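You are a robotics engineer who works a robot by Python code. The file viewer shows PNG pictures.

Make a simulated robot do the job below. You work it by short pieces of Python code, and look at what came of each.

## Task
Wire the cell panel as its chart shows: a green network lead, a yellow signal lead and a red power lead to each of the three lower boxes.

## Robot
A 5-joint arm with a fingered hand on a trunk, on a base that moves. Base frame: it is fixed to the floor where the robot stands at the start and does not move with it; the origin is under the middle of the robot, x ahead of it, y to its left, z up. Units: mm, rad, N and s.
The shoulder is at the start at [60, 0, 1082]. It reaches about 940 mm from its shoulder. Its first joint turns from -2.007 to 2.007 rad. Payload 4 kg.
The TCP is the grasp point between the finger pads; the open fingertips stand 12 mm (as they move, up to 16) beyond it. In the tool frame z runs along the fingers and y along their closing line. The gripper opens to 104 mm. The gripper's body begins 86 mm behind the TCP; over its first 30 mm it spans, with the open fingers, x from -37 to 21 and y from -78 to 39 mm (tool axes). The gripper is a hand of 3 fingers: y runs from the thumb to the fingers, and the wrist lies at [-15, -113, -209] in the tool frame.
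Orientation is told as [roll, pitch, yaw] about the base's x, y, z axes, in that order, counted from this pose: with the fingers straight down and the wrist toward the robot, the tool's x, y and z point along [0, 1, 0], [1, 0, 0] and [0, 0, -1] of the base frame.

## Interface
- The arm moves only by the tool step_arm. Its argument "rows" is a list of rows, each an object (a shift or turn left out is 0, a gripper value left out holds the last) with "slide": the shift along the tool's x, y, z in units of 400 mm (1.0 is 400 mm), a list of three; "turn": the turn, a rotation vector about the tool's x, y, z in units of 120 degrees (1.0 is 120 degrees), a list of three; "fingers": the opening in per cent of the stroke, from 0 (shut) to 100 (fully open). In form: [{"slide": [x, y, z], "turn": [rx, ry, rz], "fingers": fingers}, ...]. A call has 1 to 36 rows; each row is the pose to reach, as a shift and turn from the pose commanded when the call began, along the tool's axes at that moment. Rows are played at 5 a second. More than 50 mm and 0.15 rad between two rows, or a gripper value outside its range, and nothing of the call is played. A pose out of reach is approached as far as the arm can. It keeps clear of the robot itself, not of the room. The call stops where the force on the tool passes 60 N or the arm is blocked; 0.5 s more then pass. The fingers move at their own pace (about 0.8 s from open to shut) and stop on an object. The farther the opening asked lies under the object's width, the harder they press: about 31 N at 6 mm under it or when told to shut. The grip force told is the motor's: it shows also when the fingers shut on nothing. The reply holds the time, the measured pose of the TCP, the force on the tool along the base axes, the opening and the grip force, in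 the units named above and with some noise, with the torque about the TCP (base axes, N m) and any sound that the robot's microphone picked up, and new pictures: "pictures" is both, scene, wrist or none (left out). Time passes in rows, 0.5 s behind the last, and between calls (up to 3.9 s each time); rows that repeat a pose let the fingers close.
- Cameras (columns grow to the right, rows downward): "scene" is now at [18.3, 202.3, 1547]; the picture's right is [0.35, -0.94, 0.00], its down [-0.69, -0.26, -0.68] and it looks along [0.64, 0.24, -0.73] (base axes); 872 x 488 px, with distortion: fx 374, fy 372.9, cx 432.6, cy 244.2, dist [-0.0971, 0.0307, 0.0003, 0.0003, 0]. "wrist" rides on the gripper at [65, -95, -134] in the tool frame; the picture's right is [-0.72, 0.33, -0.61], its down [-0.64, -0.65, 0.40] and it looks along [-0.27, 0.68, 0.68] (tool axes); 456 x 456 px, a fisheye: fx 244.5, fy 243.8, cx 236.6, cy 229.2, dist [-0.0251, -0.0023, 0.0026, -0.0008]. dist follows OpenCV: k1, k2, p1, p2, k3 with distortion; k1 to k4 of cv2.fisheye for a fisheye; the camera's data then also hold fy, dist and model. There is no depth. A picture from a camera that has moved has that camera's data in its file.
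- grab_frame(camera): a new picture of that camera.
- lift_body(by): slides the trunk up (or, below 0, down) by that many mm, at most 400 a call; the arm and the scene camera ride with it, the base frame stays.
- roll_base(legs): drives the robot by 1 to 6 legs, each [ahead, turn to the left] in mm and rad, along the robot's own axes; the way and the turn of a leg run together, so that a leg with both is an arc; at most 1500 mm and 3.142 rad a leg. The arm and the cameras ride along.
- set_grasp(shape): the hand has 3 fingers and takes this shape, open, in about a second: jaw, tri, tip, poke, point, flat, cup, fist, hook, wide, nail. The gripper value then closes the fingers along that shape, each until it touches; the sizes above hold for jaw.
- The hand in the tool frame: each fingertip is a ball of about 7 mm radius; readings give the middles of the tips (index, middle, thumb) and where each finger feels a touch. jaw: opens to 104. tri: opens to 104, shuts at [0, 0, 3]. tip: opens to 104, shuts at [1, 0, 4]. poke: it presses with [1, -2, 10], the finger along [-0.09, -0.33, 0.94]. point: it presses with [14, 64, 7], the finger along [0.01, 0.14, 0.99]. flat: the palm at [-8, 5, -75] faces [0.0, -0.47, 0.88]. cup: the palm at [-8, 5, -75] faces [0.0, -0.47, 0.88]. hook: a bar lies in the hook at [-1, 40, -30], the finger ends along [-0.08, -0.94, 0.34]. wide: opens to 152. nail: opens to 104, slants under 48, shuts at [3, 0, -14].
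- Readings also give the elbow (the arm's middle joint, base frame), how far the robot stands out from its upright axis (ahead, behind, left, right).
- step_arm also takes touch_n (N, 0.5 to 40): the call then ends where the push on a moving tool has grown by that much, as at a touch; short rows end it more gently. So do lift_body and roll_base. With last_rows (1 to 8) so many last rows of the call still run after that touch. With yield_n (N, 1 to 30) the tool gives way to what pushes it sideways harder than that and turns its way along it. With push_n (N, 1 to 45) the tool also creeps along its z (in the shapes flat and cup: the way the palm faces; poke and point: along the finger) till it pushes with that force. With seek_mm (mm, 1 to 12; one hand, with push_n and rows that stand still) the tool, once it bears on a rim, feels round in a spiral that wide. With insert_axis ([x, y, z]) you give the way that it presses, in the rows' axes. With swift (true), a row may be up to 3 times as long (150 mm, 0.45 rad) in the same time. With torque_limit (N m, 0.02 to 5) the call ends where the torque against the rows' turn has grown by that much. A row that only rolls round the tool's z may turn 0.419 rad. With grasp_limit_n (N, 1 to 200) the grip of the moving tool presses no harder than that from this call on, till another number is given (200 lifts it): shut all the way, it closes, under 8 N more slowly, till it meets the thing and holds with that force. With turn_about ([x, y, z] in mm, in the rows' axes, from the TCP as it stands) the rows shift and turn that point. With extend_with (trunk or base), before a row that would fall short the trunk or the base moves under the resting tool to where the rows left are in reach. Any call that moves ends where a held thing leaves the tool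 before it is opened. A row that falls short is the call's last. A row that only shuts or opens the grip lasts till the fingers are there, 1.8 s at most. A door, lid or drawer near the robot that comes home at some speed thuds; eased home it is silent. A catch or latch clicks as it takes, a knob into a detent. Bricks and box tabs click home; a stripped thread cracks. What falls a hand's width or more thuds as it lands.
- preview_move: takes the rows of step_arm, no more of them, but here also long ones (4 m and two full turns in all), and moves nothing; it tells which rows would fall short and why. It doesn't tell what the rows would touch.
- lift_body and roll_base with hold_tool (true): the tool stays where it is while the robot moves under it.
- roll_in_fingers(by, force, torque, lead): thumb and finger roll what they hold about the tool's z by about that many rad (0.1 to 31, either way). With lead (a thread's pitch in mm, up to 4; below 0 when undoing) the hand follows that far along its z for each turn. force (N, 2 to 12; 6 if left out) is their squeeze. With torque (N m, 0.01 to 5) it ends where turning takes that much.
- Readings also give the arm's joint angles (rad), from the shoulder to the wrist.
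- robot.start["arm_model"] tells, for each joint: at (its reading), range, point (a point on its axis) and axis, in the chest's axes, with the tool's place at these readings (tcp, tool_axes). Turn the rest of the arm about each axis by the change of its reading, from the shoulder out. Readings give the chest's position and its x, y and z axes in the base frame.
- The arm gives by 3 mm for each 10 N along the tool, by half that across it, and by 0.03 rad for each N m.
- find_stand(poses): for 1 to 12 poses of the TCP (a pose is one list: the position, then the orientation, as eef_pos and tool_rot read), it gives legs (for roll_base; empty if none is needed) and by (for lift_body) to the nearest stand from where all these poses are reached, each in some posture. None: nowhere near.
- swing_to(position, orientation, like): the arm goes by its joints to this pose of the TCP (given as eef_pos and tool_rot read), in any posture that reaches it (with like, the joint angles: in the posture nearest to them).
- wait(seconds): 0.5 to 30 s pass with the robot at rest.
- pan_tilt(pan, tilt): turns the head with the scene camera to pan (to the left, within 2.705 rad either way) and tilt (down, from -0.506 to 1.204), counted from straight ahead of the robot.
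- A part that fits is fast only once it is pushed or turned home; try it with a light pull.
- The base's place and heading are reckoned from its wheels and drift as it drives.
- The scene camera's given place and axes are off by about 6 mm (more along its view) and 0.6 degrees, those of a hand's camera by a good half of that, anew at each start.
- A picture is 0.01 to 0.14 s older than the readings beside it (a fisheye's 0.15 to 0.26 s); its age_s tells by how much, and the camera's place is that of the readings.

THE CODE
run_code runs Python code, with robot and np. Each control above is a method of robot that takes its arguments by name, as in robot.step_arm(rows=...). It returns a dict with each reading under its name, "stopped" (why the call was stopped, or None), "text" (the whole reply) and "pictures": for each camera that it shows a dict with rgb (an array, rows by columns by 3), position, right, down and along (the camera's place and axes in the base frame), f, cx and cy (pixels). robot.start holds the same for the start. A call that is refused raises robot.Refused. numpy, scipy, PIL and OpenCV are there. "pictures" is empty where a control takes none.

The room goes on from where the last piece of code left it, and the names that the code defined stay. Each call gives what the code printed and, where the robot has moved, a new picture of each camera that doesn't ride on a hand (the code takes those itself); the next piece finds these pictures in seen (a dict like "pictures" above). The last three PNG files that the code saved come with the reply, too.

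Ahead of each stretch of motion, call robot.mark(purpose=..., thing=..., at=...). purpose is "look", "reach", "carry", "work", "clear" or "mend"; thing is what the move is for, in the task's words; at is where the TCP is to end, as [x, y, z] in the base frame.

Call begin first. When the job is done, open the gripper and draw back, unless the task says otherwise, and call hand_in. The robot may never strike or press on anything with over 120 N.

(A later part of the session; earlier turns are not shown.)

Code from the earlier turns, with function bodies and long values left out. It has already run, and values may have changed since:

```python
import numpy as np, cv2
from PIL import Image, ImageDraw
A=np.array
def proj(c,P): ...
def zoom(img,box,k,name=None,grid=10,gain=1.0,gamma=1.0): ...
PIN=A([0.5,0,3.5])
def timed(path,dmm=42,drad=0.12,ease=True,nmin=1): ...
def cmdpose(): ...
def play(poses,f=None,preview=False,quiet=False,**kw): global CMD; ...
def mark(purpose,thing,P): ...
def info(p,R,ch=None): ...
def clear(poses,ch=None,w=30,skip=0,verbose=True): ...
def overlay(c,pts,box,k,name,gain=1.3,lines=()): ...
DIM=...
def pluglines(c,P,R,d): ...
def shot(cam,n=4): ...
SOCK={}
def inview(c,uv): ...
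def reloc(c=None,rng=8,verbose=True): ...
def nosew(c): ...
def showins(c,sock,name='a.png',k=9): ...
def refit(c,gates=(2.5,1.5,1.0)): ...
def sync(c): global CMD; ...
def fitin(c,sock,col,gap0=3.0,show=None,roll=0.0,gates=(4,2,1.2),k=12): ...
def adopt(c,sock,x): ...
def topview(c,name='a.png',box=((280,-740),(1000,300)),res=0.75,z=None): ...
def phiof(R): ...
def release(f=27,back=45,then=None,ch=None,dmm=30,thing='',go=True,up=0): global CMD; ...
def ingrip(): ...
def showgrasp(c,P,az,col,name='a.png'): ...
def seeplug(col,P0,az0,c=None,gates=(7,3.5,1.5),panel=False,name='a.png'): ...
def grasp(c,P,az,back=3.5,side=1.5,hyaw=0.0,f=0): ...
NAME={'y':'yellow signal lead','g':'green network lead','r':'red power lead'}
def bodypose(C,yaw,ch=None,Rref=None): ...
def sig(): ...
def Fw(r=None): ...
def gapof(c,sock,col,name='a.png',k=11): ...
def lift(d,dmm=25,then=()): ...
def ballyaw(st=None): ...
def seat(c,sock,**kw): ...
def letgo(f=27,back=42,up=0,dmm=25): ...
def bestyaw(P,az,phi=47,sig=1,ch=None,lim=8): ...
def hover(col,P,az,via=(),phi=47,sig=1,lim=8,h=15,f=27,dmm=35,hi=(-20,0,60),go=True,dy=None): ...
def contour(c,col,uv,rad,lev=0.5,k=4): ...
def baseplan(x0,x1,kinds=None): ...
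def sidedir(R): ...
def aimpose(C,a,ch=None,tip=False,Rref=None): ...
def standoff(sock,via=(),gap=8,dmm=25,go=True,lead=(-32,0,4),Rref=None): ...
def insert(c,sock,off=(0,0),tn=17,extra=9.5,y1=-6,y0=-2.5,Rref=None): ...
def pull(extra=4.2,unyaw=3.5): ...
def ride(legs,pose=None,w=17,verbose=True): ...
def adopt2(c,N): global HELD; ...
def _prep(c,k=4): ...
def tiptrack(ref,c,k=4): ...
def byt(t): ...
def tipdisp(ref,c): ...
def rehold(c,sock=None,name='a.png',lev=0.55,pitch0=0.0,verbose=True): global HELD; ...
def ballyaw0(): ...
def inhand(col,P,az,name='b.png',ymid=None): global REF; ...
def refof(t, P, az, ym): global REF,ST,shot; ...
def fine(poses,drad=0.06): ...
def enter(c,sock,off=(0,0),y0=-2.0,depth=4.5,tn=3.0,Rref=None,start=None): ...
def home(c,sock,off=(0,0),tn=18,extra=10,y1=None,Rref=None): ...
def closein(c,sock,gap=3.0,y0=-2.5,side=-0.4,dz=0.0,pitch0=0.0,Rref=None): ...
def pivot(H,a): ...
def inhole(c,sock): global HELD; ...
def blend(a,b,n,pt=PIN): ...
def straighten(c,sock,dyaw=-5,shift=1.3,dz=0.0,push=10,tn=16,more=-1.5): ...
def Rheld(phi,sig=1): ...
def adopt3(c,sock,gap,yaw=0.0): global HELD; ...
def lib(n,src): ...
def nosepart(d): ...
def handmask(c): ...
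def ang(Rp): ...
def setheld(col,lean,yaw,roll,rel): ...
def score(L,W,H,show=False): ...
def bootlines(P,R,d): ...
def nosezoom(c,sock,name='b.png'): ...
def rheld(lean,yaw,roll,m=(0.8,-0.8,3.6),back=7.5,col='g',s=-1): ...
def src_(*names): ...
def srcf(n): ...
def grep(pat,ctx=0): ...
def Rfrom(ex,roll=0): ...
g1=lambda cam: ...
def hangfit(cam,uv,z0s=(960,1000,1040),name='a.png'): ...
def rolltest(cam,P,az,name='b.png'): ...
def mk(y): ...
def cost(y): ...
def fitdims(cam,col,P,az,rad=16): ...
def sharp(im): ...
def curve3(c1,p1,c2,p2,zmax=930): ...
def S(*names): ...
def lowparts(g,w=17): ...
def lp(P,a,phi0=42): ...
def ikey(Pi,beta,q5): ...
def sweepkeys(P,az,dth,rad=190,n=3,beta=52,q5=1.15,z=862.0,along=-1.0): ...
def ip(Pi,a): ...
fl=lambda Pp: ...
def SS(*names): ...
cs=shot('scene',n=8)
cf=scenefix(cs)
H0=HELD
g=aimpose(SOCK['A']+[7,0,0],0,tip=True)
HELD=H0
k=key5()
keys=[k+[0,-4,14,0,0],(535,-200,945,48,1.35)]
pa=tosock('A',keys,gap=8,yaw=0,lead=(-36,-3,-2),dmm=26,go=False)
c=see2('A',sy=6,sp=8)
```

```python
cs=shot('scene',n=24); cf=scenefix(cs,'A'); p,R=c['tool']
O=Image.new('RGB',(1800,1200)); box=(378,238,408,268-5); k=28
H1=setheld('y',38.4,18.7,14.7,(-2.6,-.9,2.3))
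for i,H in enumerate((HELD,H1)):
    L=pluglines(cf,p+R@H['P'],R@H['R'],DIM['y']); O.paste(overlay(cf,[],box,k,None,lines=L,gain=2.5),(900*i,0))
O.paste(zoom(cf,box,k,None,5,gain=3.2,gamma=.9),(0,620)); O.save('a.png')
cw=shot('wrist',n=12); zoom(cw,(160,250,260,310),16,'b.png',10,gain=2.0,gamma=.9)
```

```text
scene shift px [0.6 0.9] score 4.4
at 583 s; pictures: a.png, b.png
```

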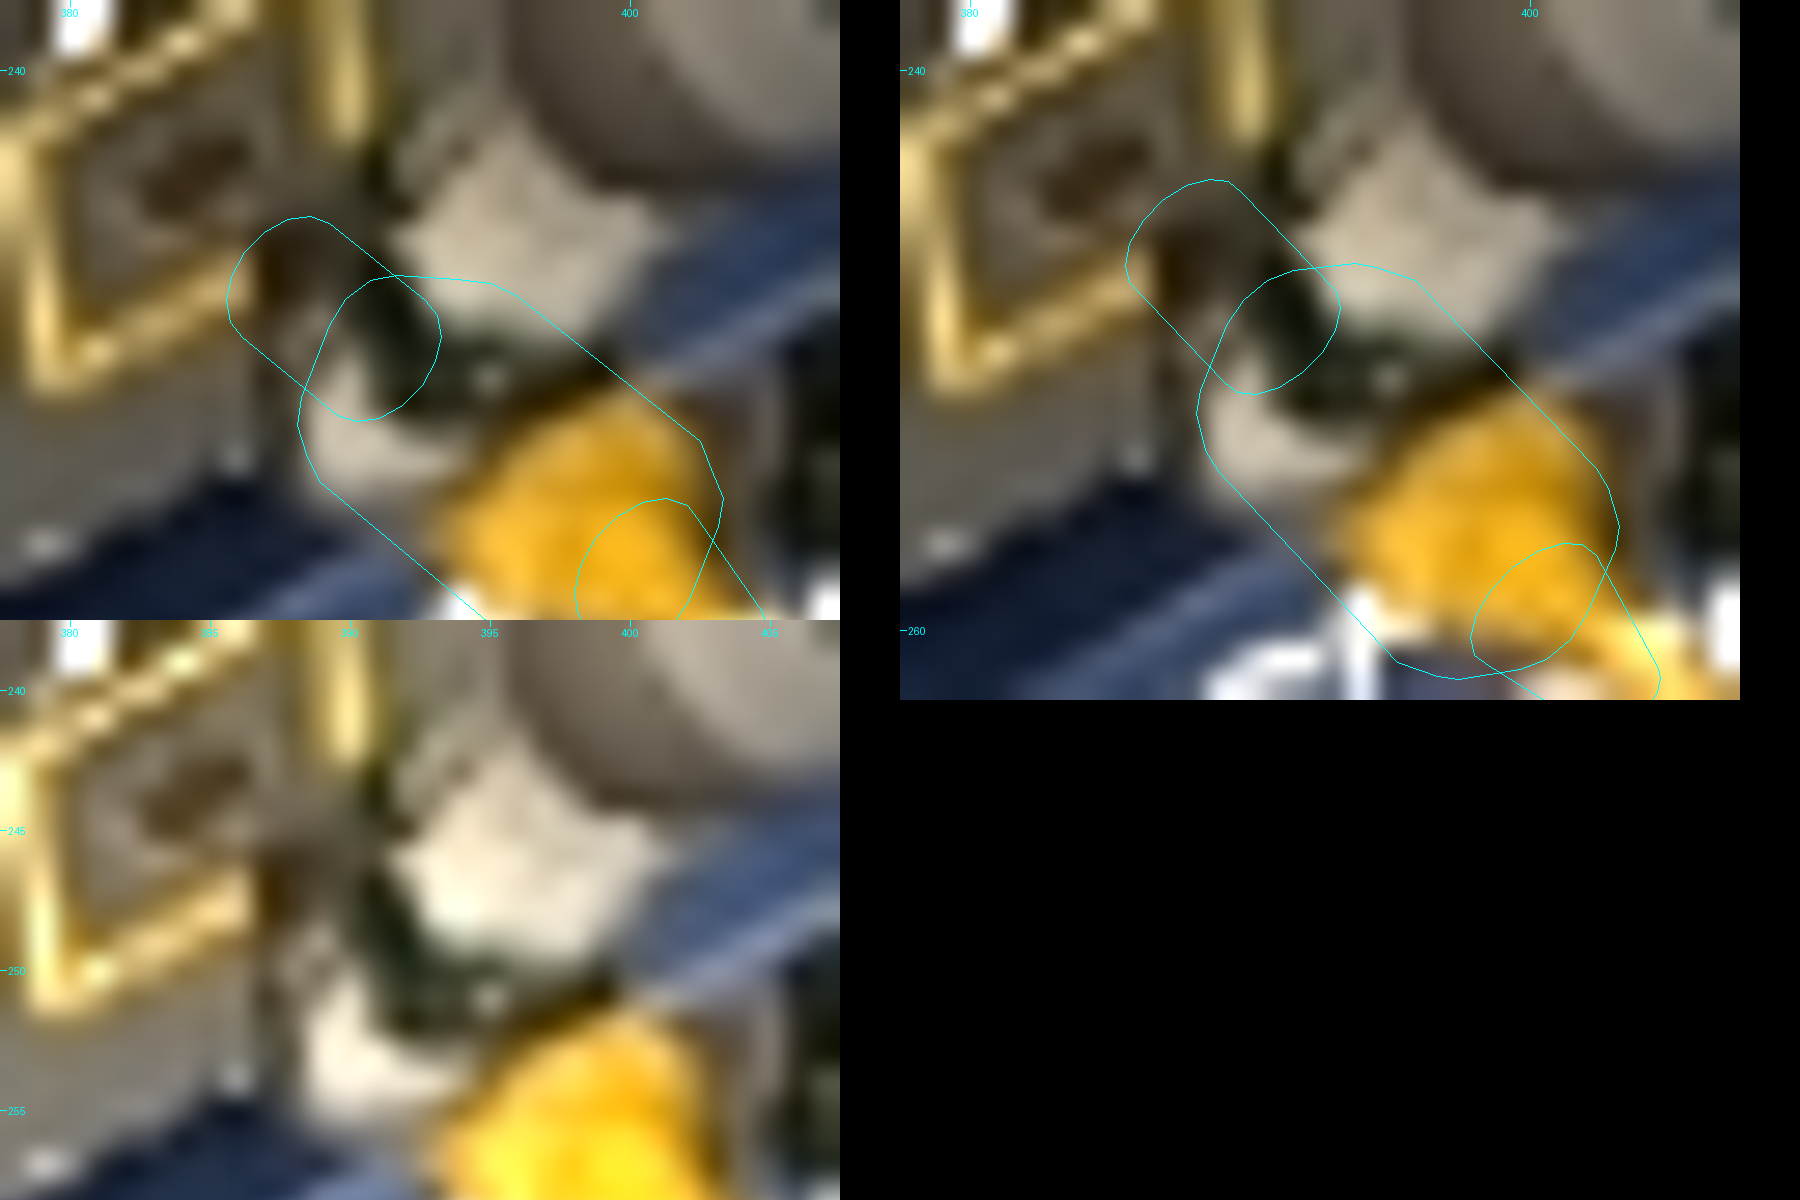

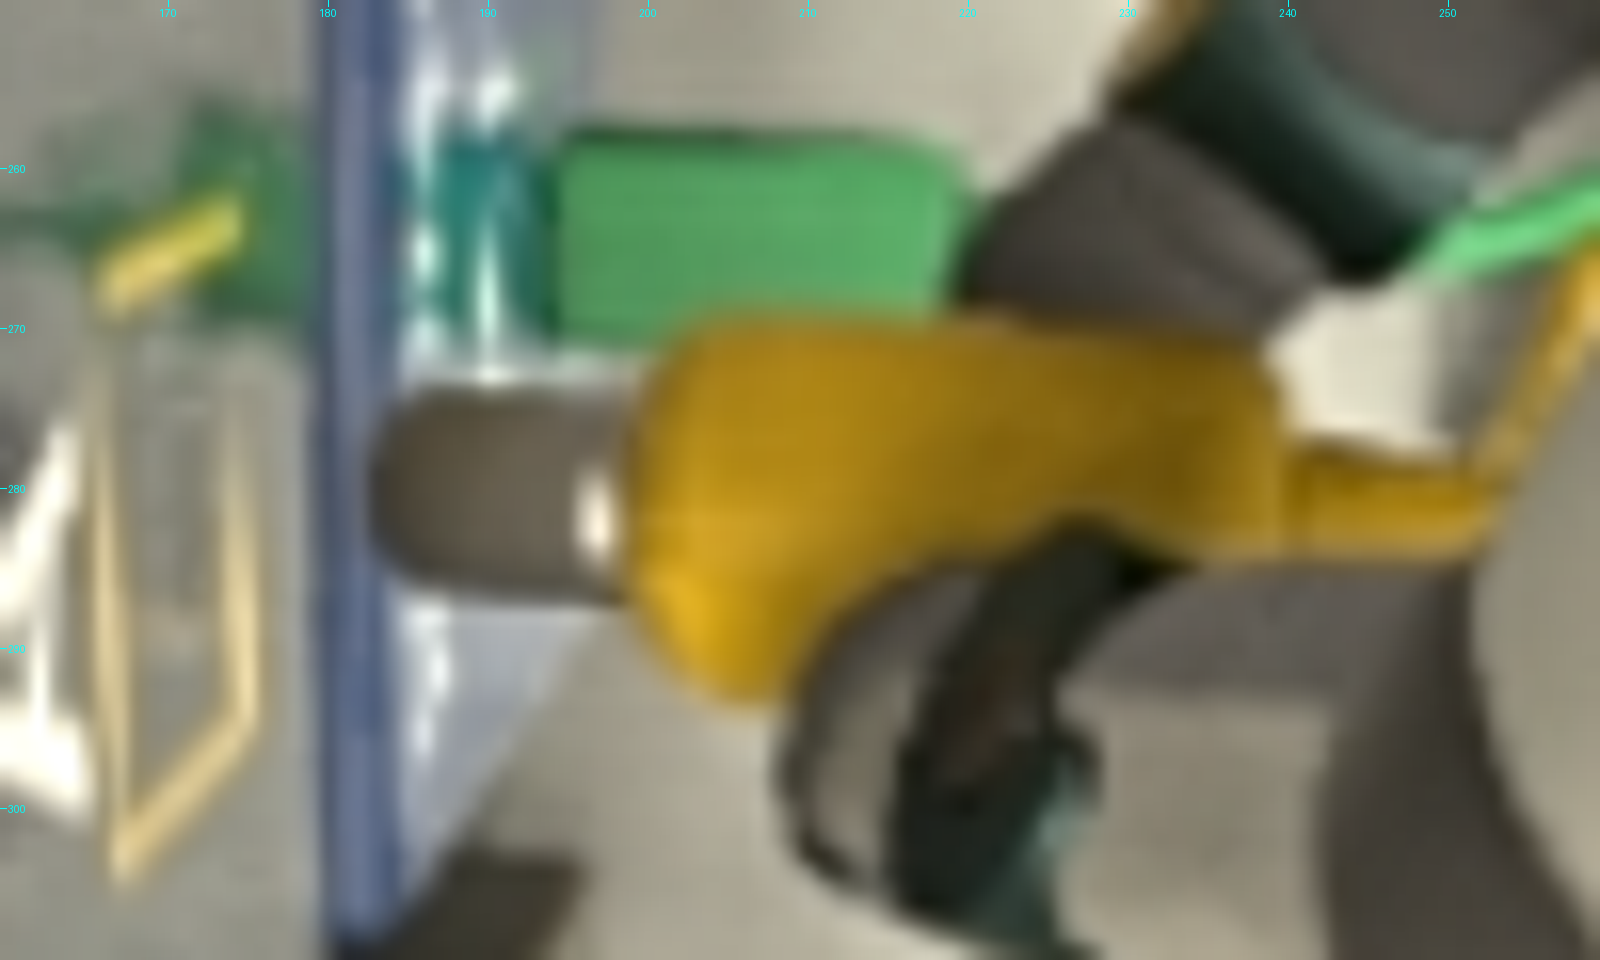

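```python
refit2(c,cf,'A',sy=5,sp=6,starts=(0,4),snose=None)
pa=square(c,'A',gap=4.5,yaw=0,pitch=0,off=(0,0),go=False)
mark('carry',NAME['y'],pa[-1][0]); r=play(pa,f=0,grasp_limit_n=200)
c=see2('A',n=16,sy=4,sp=5,starts=(0,4,-4)); print(Fw())
```

```text
n 97/144 55/150 [-0.39  0.01]
A nose [-10.   -1.2  -3.1] yaw,pitch,roll [ 1.7 -9.5 41. ] | lean 46.8 yaw 12.8 roll 5.7 pinch rel [-2.5 -1.3  1.2]
clear {'boxes': (18.8, 4, 1)} qmargin 0.64 reach 0.826
5 rows; roll 38.9 hand turns [-1.9 -9.6 -1.5]
t 584.7 pinch [ 655.6 -193.8 1008.7] F [ 0.5  1.2 -0.9] M [-0.01  0.01  0.05] w 3.6 g 13.7 tips [[7.0, 9.3, 5.1], [-7.7, -1.9, -59.2], [-1.6, -11.1, 3.4]] stop None
    touch: [[5.0, 7.0, 5.6], -, [-0.7, -7.6, 2.9]]
    joints allow a turn about the tool's z of: [0.0, 0.0]
    stops so far: 1
    err to aim [-1.9  1.5  1.7] [0.17 0.15 0.03]
scene shift px [-0.1  0.4] score 4.6
n 101/149 48/151 [0.   0.05]
A nose [-2.3  4.5 -0.2] yaw,pitch,roll [ 9.9  2.1 23.6] | lean 52.3 yaw 21.5 roll 21.2 pinch rel [-4.2  0.4  1.6]
[ 0.47   1.174 -0.9  ]
at 585 s; pictures: scene, a.png
```

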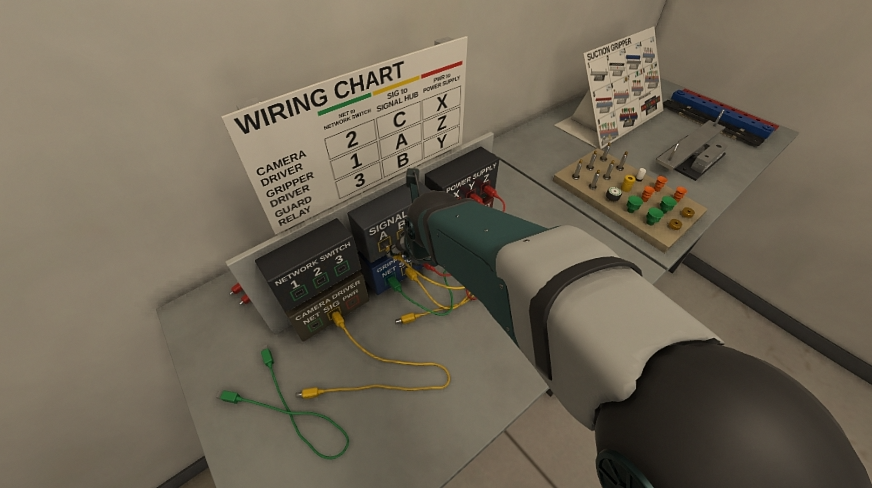

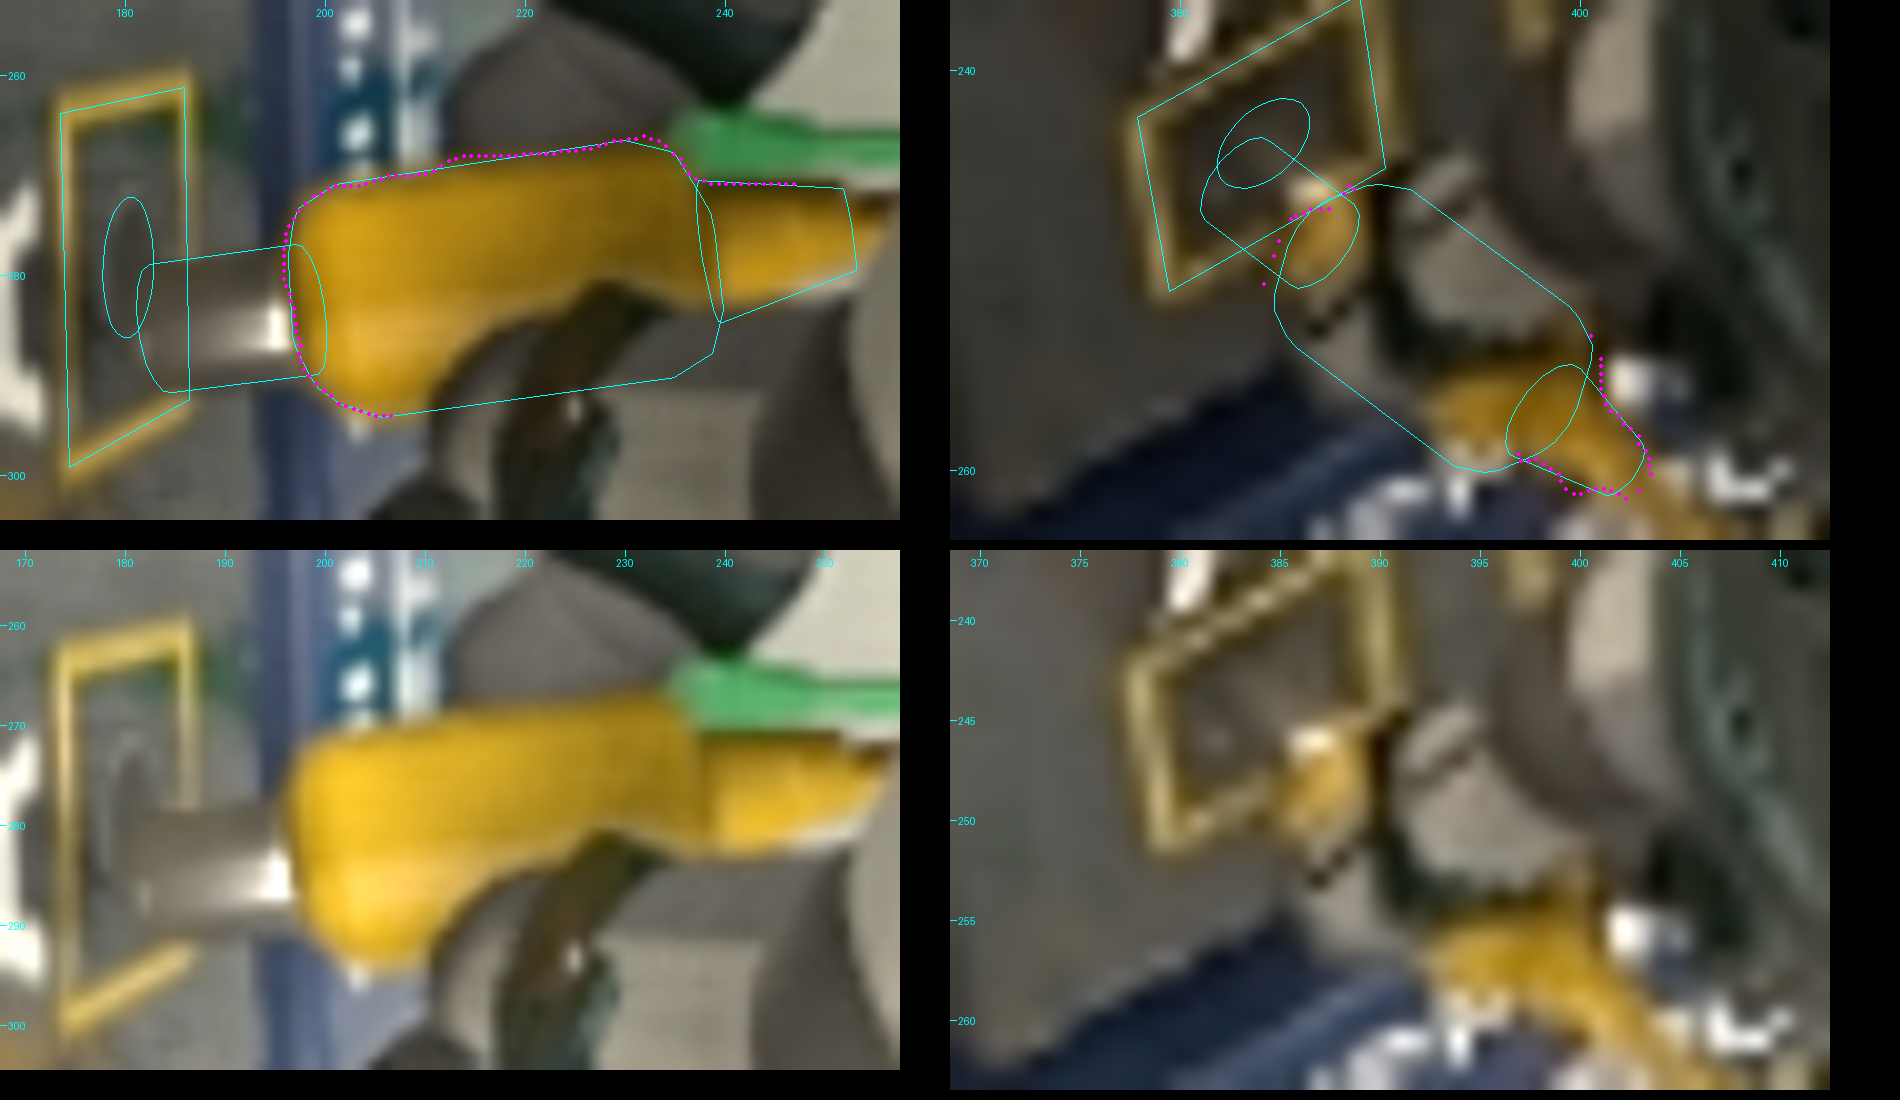

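```python
r=square(c,'A',gap=3.0,yaw=0,pitch=0,off=(0,0))
c=see2('A',n=16,sy=3,sp=4,starts=(0,3,-3)); print(Fw())
```

```text
clear {'boxes': (16.6, 4, 1)} qmargin 0.63 reach 0.797
5 rows; roll 29.3 hand turns [ 5.5  2.5 -9.8]
t 586.1 pinch [ 659.4 -193.7 1011.8] F [-0.5 -0.5  0.7] M [ 0.01 -0.02  0.02] w 4.3 g 14.1 tips [[0.9, 11.5, 5.3], [-7.7, -1.9, -59.2], [7.8, -9.9, 3.1]] stop None
    touch: [[2.5, 7.3, 4.7], -, [6.2, -7.5, 2.8]]
    joints allow a turn about the tool's z of: [0.0, 0.0]
    stops so far: 1
    err to aim [2.1 0.3 3.3] [-0.3  -0.58  0.21]
scene shift px [0.5 0.1] score 4.1
n 8/106 67/155 [ 0.01 -0.12]
A nose [-2.2 -0.9  0.7] yaw,pitch,roll [-3.2  3.7 55.2] | lean 47.0 yaw 21.8 roll -4.8 pinch rel [-3.1  1.6  3.5]
[-0.453 -0.534  0.7  ]
at 587 s; pictures: scene, a.png
```

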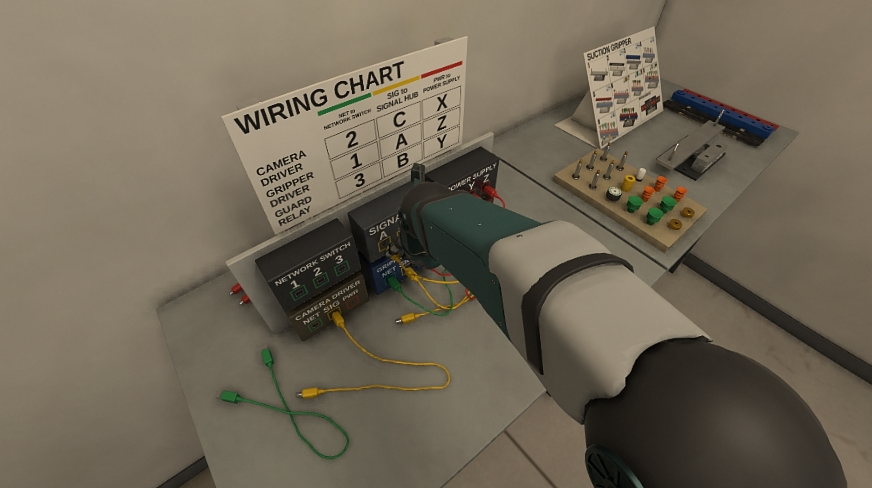

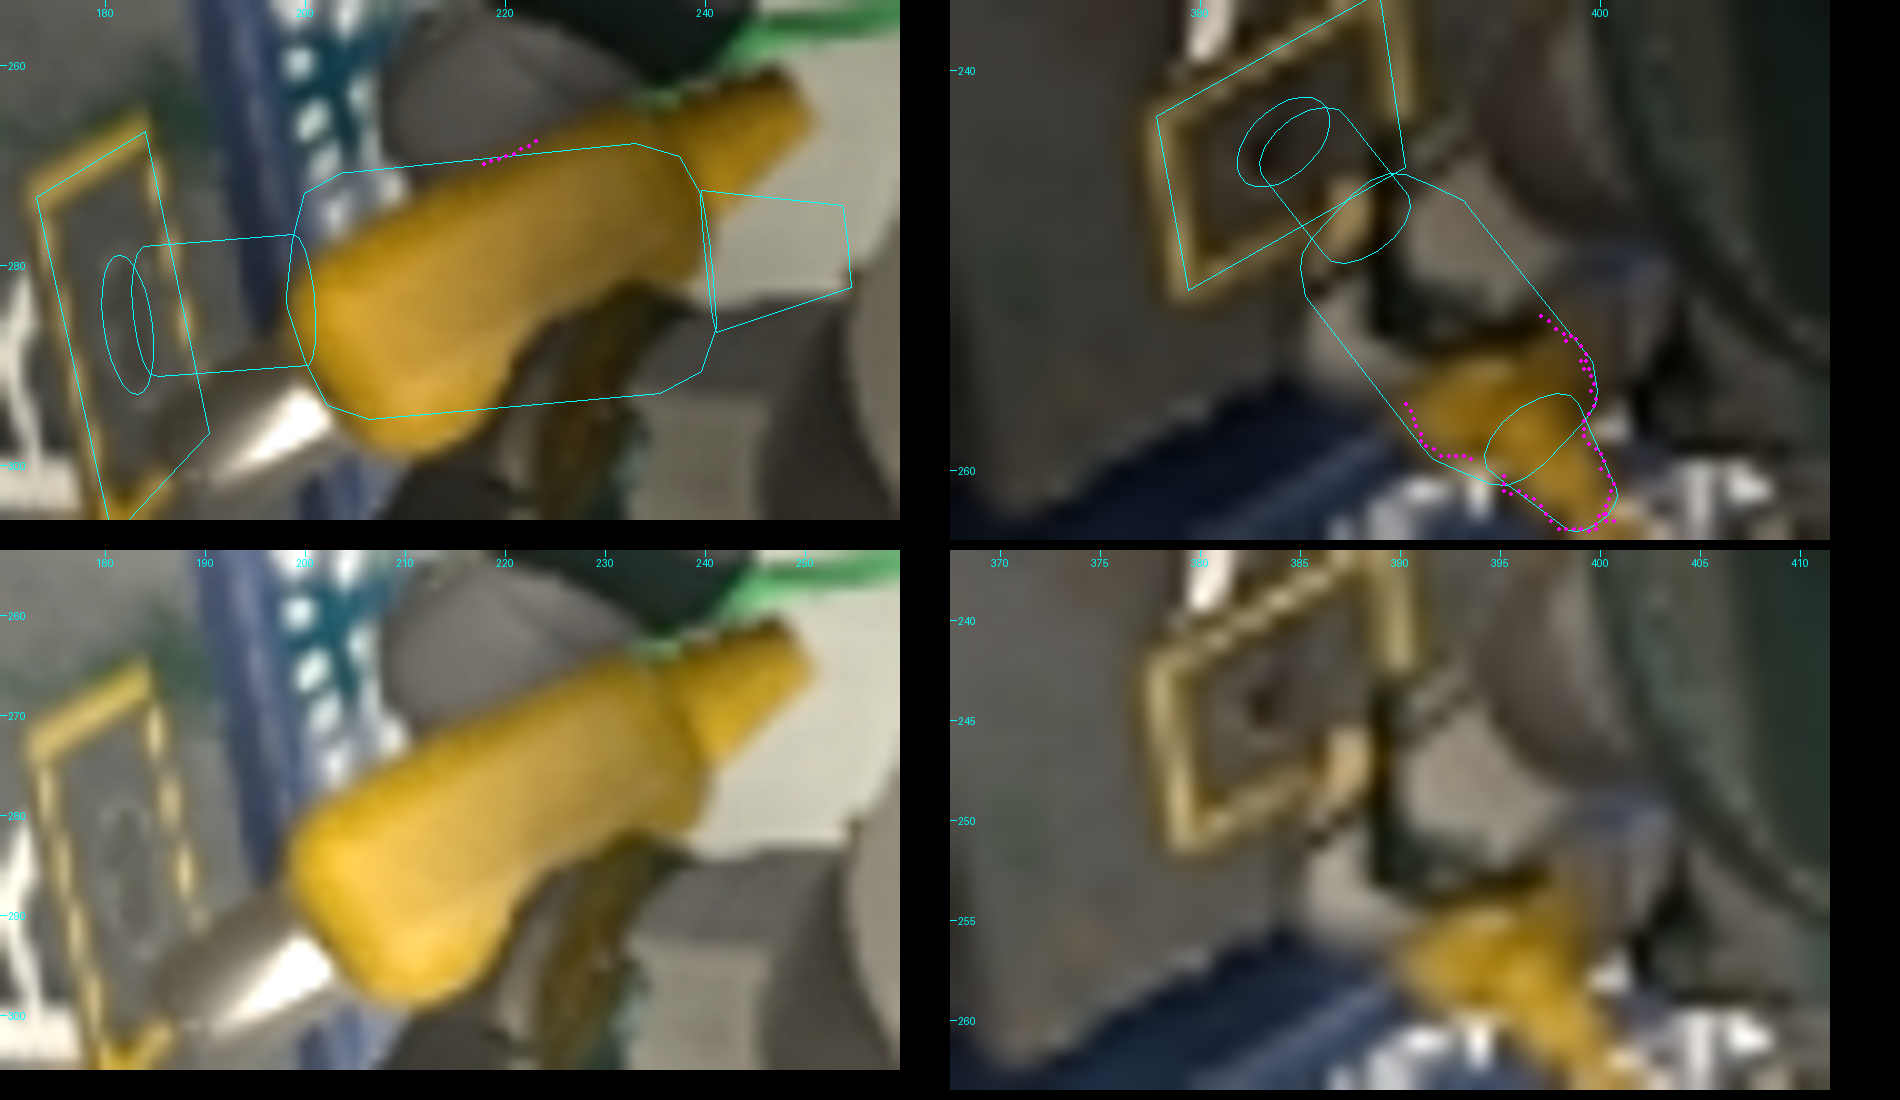

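```python
p,R=c['tool']; cf=c['cf']; best=None
print(proj(c['fix'],p+R@HELD['P']))
for le,ya in ((65,32),(58,38),(72,26)):
    HELD=setheld('y',le,ya,0,(-3,0,0)); HELD['P']=PIN+A([4,0,1.5])
    refit2(c,cf,'A',sy=10,sp=10,starts=(0,),nose=A([186.5,299.]))
    print(HELD['P'].round(1))
```

```text
[219.777 281.763]
n 29/128 10/136 [-0.11 -0.04]
A nose [-4.3  8.   8.2] yaw,pitch,roll [19.3 16.  61.1] | lean 58.7 yaw 45.3 roll -5.9 pinch rel [-3.3  2.2  0.7]
[ 1.6 -0.9  7.2]
n 29/128 10/136 [-0.13 -0.04]
A nose [-4.9  7.5 10. ] yaw,pitch,roll [18.7 19.9 56.5] | lean 54.6 yaw 47.9 roll -4.4 pinch rel [-2.9  2.2  0.9]
[ 1.6 -0.8  7. ]
n 29/128 9/136 [-0.11 -0.04]
A nose [-4.   8.2  7.4] yaw,pitch,roll [19.5 13.9 61.6] | lean 60.8 yaw 43.7 roll -5.4 pinch rel [-3.4  2.   0.5]
[ 1.7 -1.   7.2]
at 587 s; pictures: a.png
```

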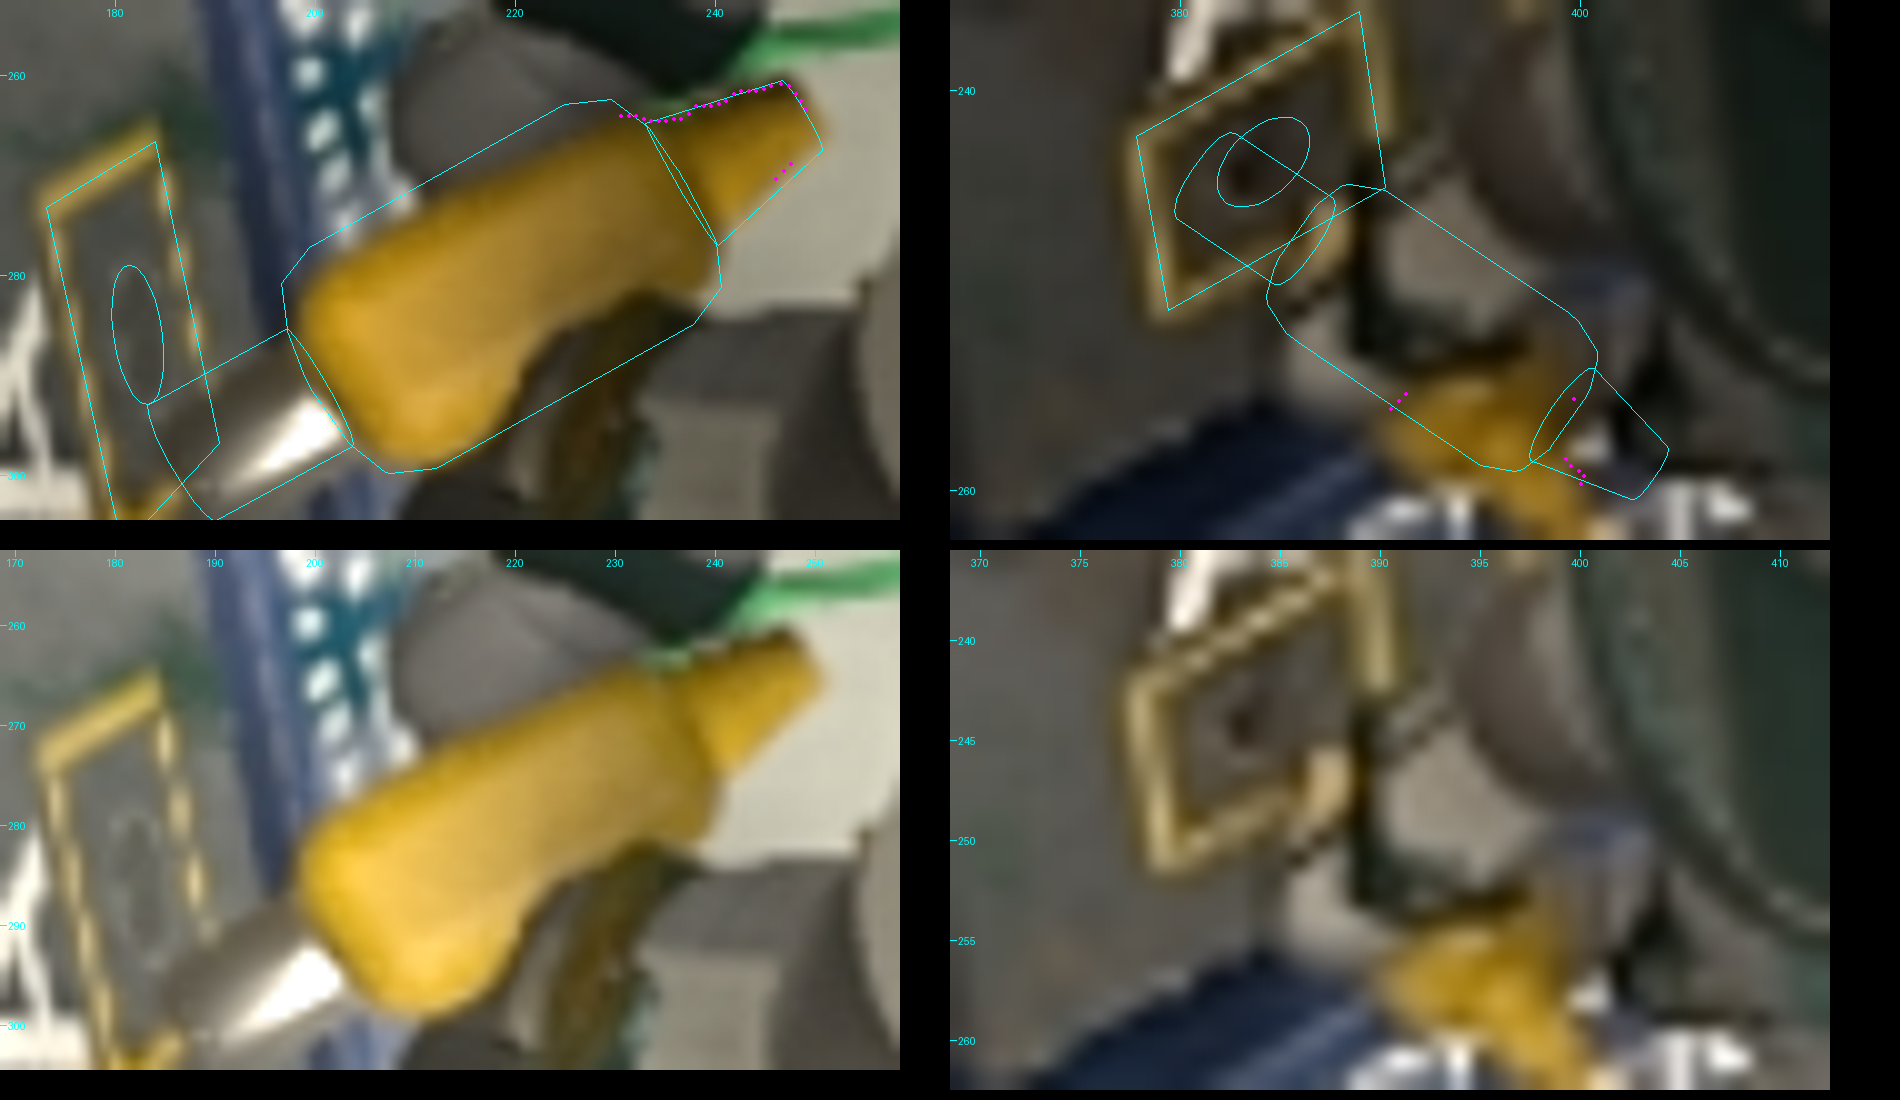

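```python
c=reloc(); cs=shot('scene',n=12); cf=scenefix(cs,'A'); print(c['st']['fingertips'],c['st']['touch'],c['st']['grasp_force'],c['st']['clock'],(c['tool'][0]+c['tool'][1]@PIN).round(1))
zoom(c,(150,220,300,330),10,'a.png',10,gain=1.6); zoom(cf,(360,220,460,300),14,'b.png',10,gain=2)
```

```text
panel n 99 med px 0.07 shift [0.6 0.  0.1] rot [ 0.    0.19 -0.  ] sd [0.54 0.27 0.24]
scene shift px [0.5 0.1] score 4.1
[[0.9, 11.5, 5.3], [-7.7, -1.9, -59.2], [7.8, -9.9, 3.1]] [[2.5, 7.3, 4.7], None, [6.2, -7.5, 2.8]] 14.1 586.1 [ 659.  -194.7 1009. ]
at 587 s; pictures: a.png, b.png
```

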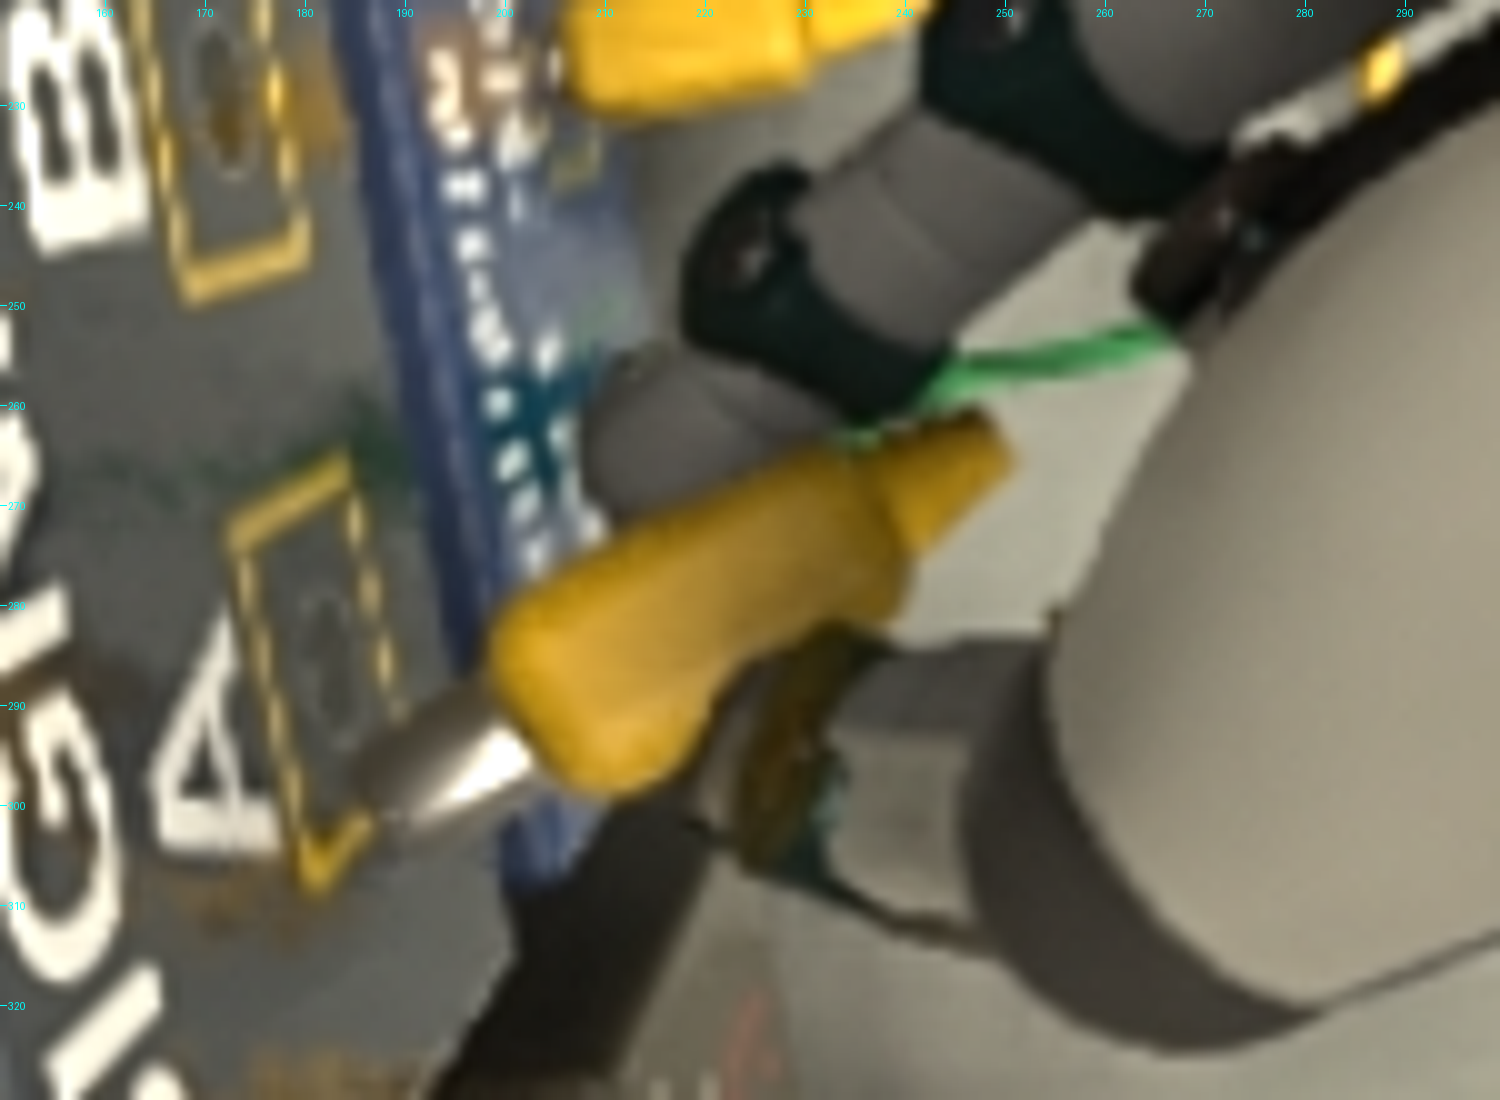

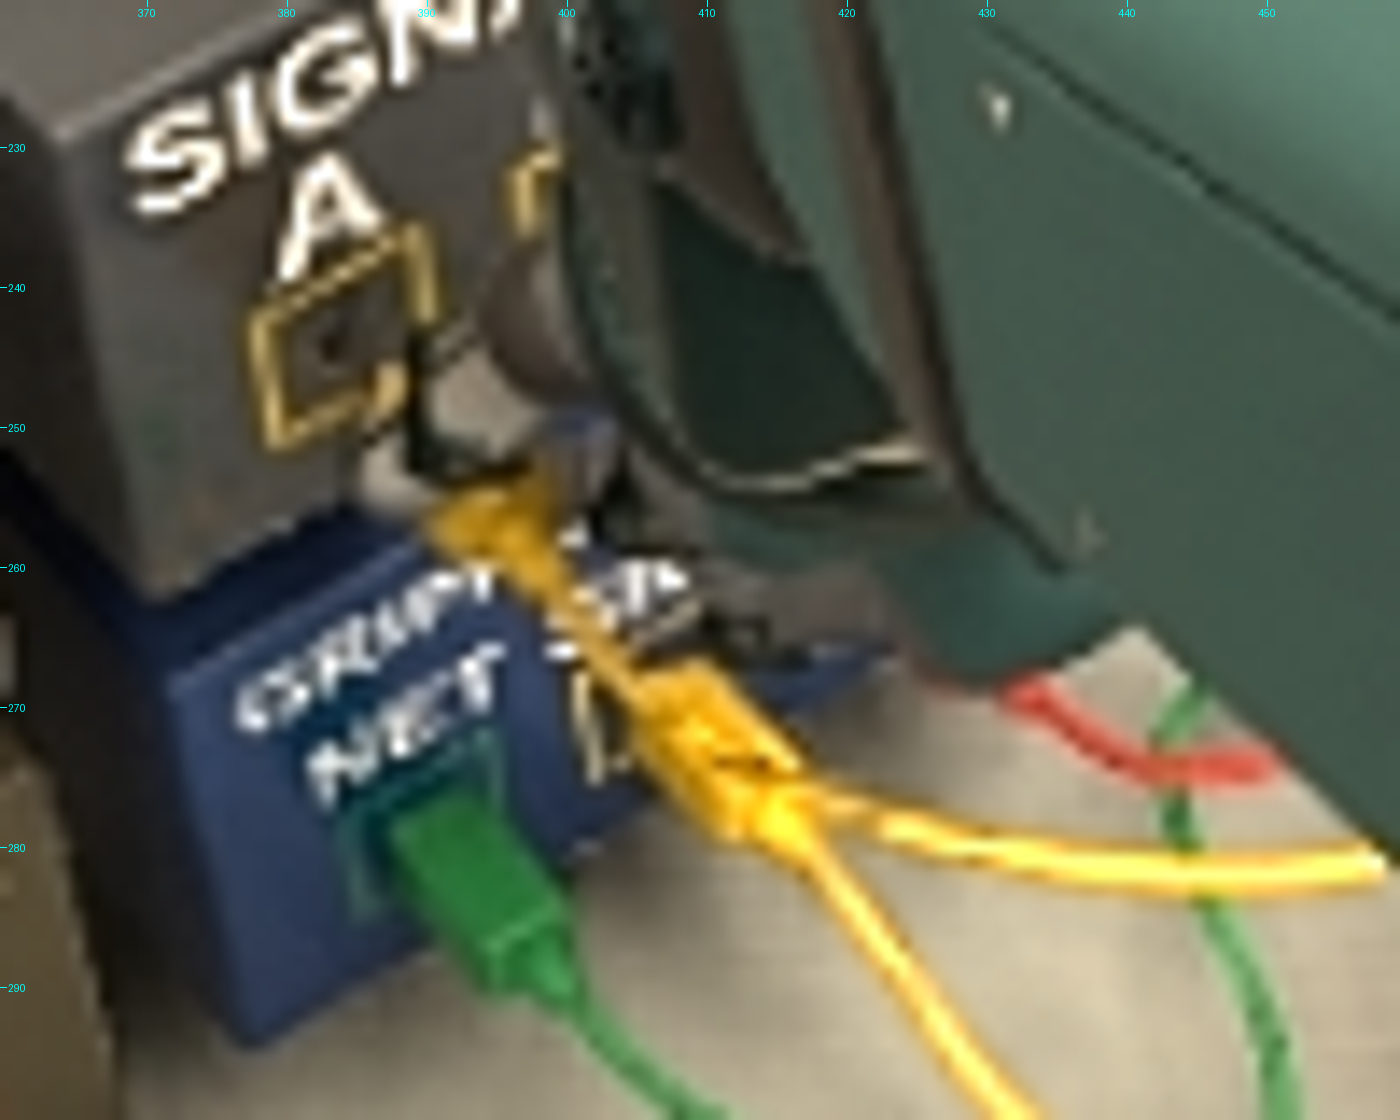

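```python
sync(c); k=key5(); print(k.round(2))
pa=timed(path5([k+[-22,0,-3,-4,0]]),dmm=10); mark('mend',NAME['y'],pa[-1][0])
r=play(pa,f=0,grasp_limit_n=11)
c=reloc(); cs=shot('scene',n=12); cf=scenefix(cs,'A')
zoom(c,(150,220,300,330),10,'a.png',10,gain=1.6); zoom(cf,(360,220,460,300),14,'b.png',10,gain=2)
```

```text
[ 658.98 -194.73 1009.02   67.18    2.19]
t 588.3 pinch [ 635.7 -194.2 1005.7] F [-0.6  0.2 -0.9] M [ 0.01  0.   -0.04] w 2.7 g 5.3 tips [[1.0, 9.0, 5.4], [-8.2, -1.8, -57.7], [-7.3, -12.6, 2.2]] stop None
    touch: [[-0.6, 5.7, 3.5], -, [-5.5, -8.1, 2.9]]
    joints allow a turn about the tool's z of: [0.0, 0.0]
    stops so far: 1
    err to aim [-1.3  0.5 -0.3] [ 0.1   0.07 -0.44]
panel n 208 med px 0.07 shift [2.3 0.5 0.1] rot [ 0.35  0.38 -0.13] sd [0.36 0.21 0.21]
scene shift px [-0.4 -0.1] score 6.2
at 588 s; pictures: scene, a.png, b.png
```

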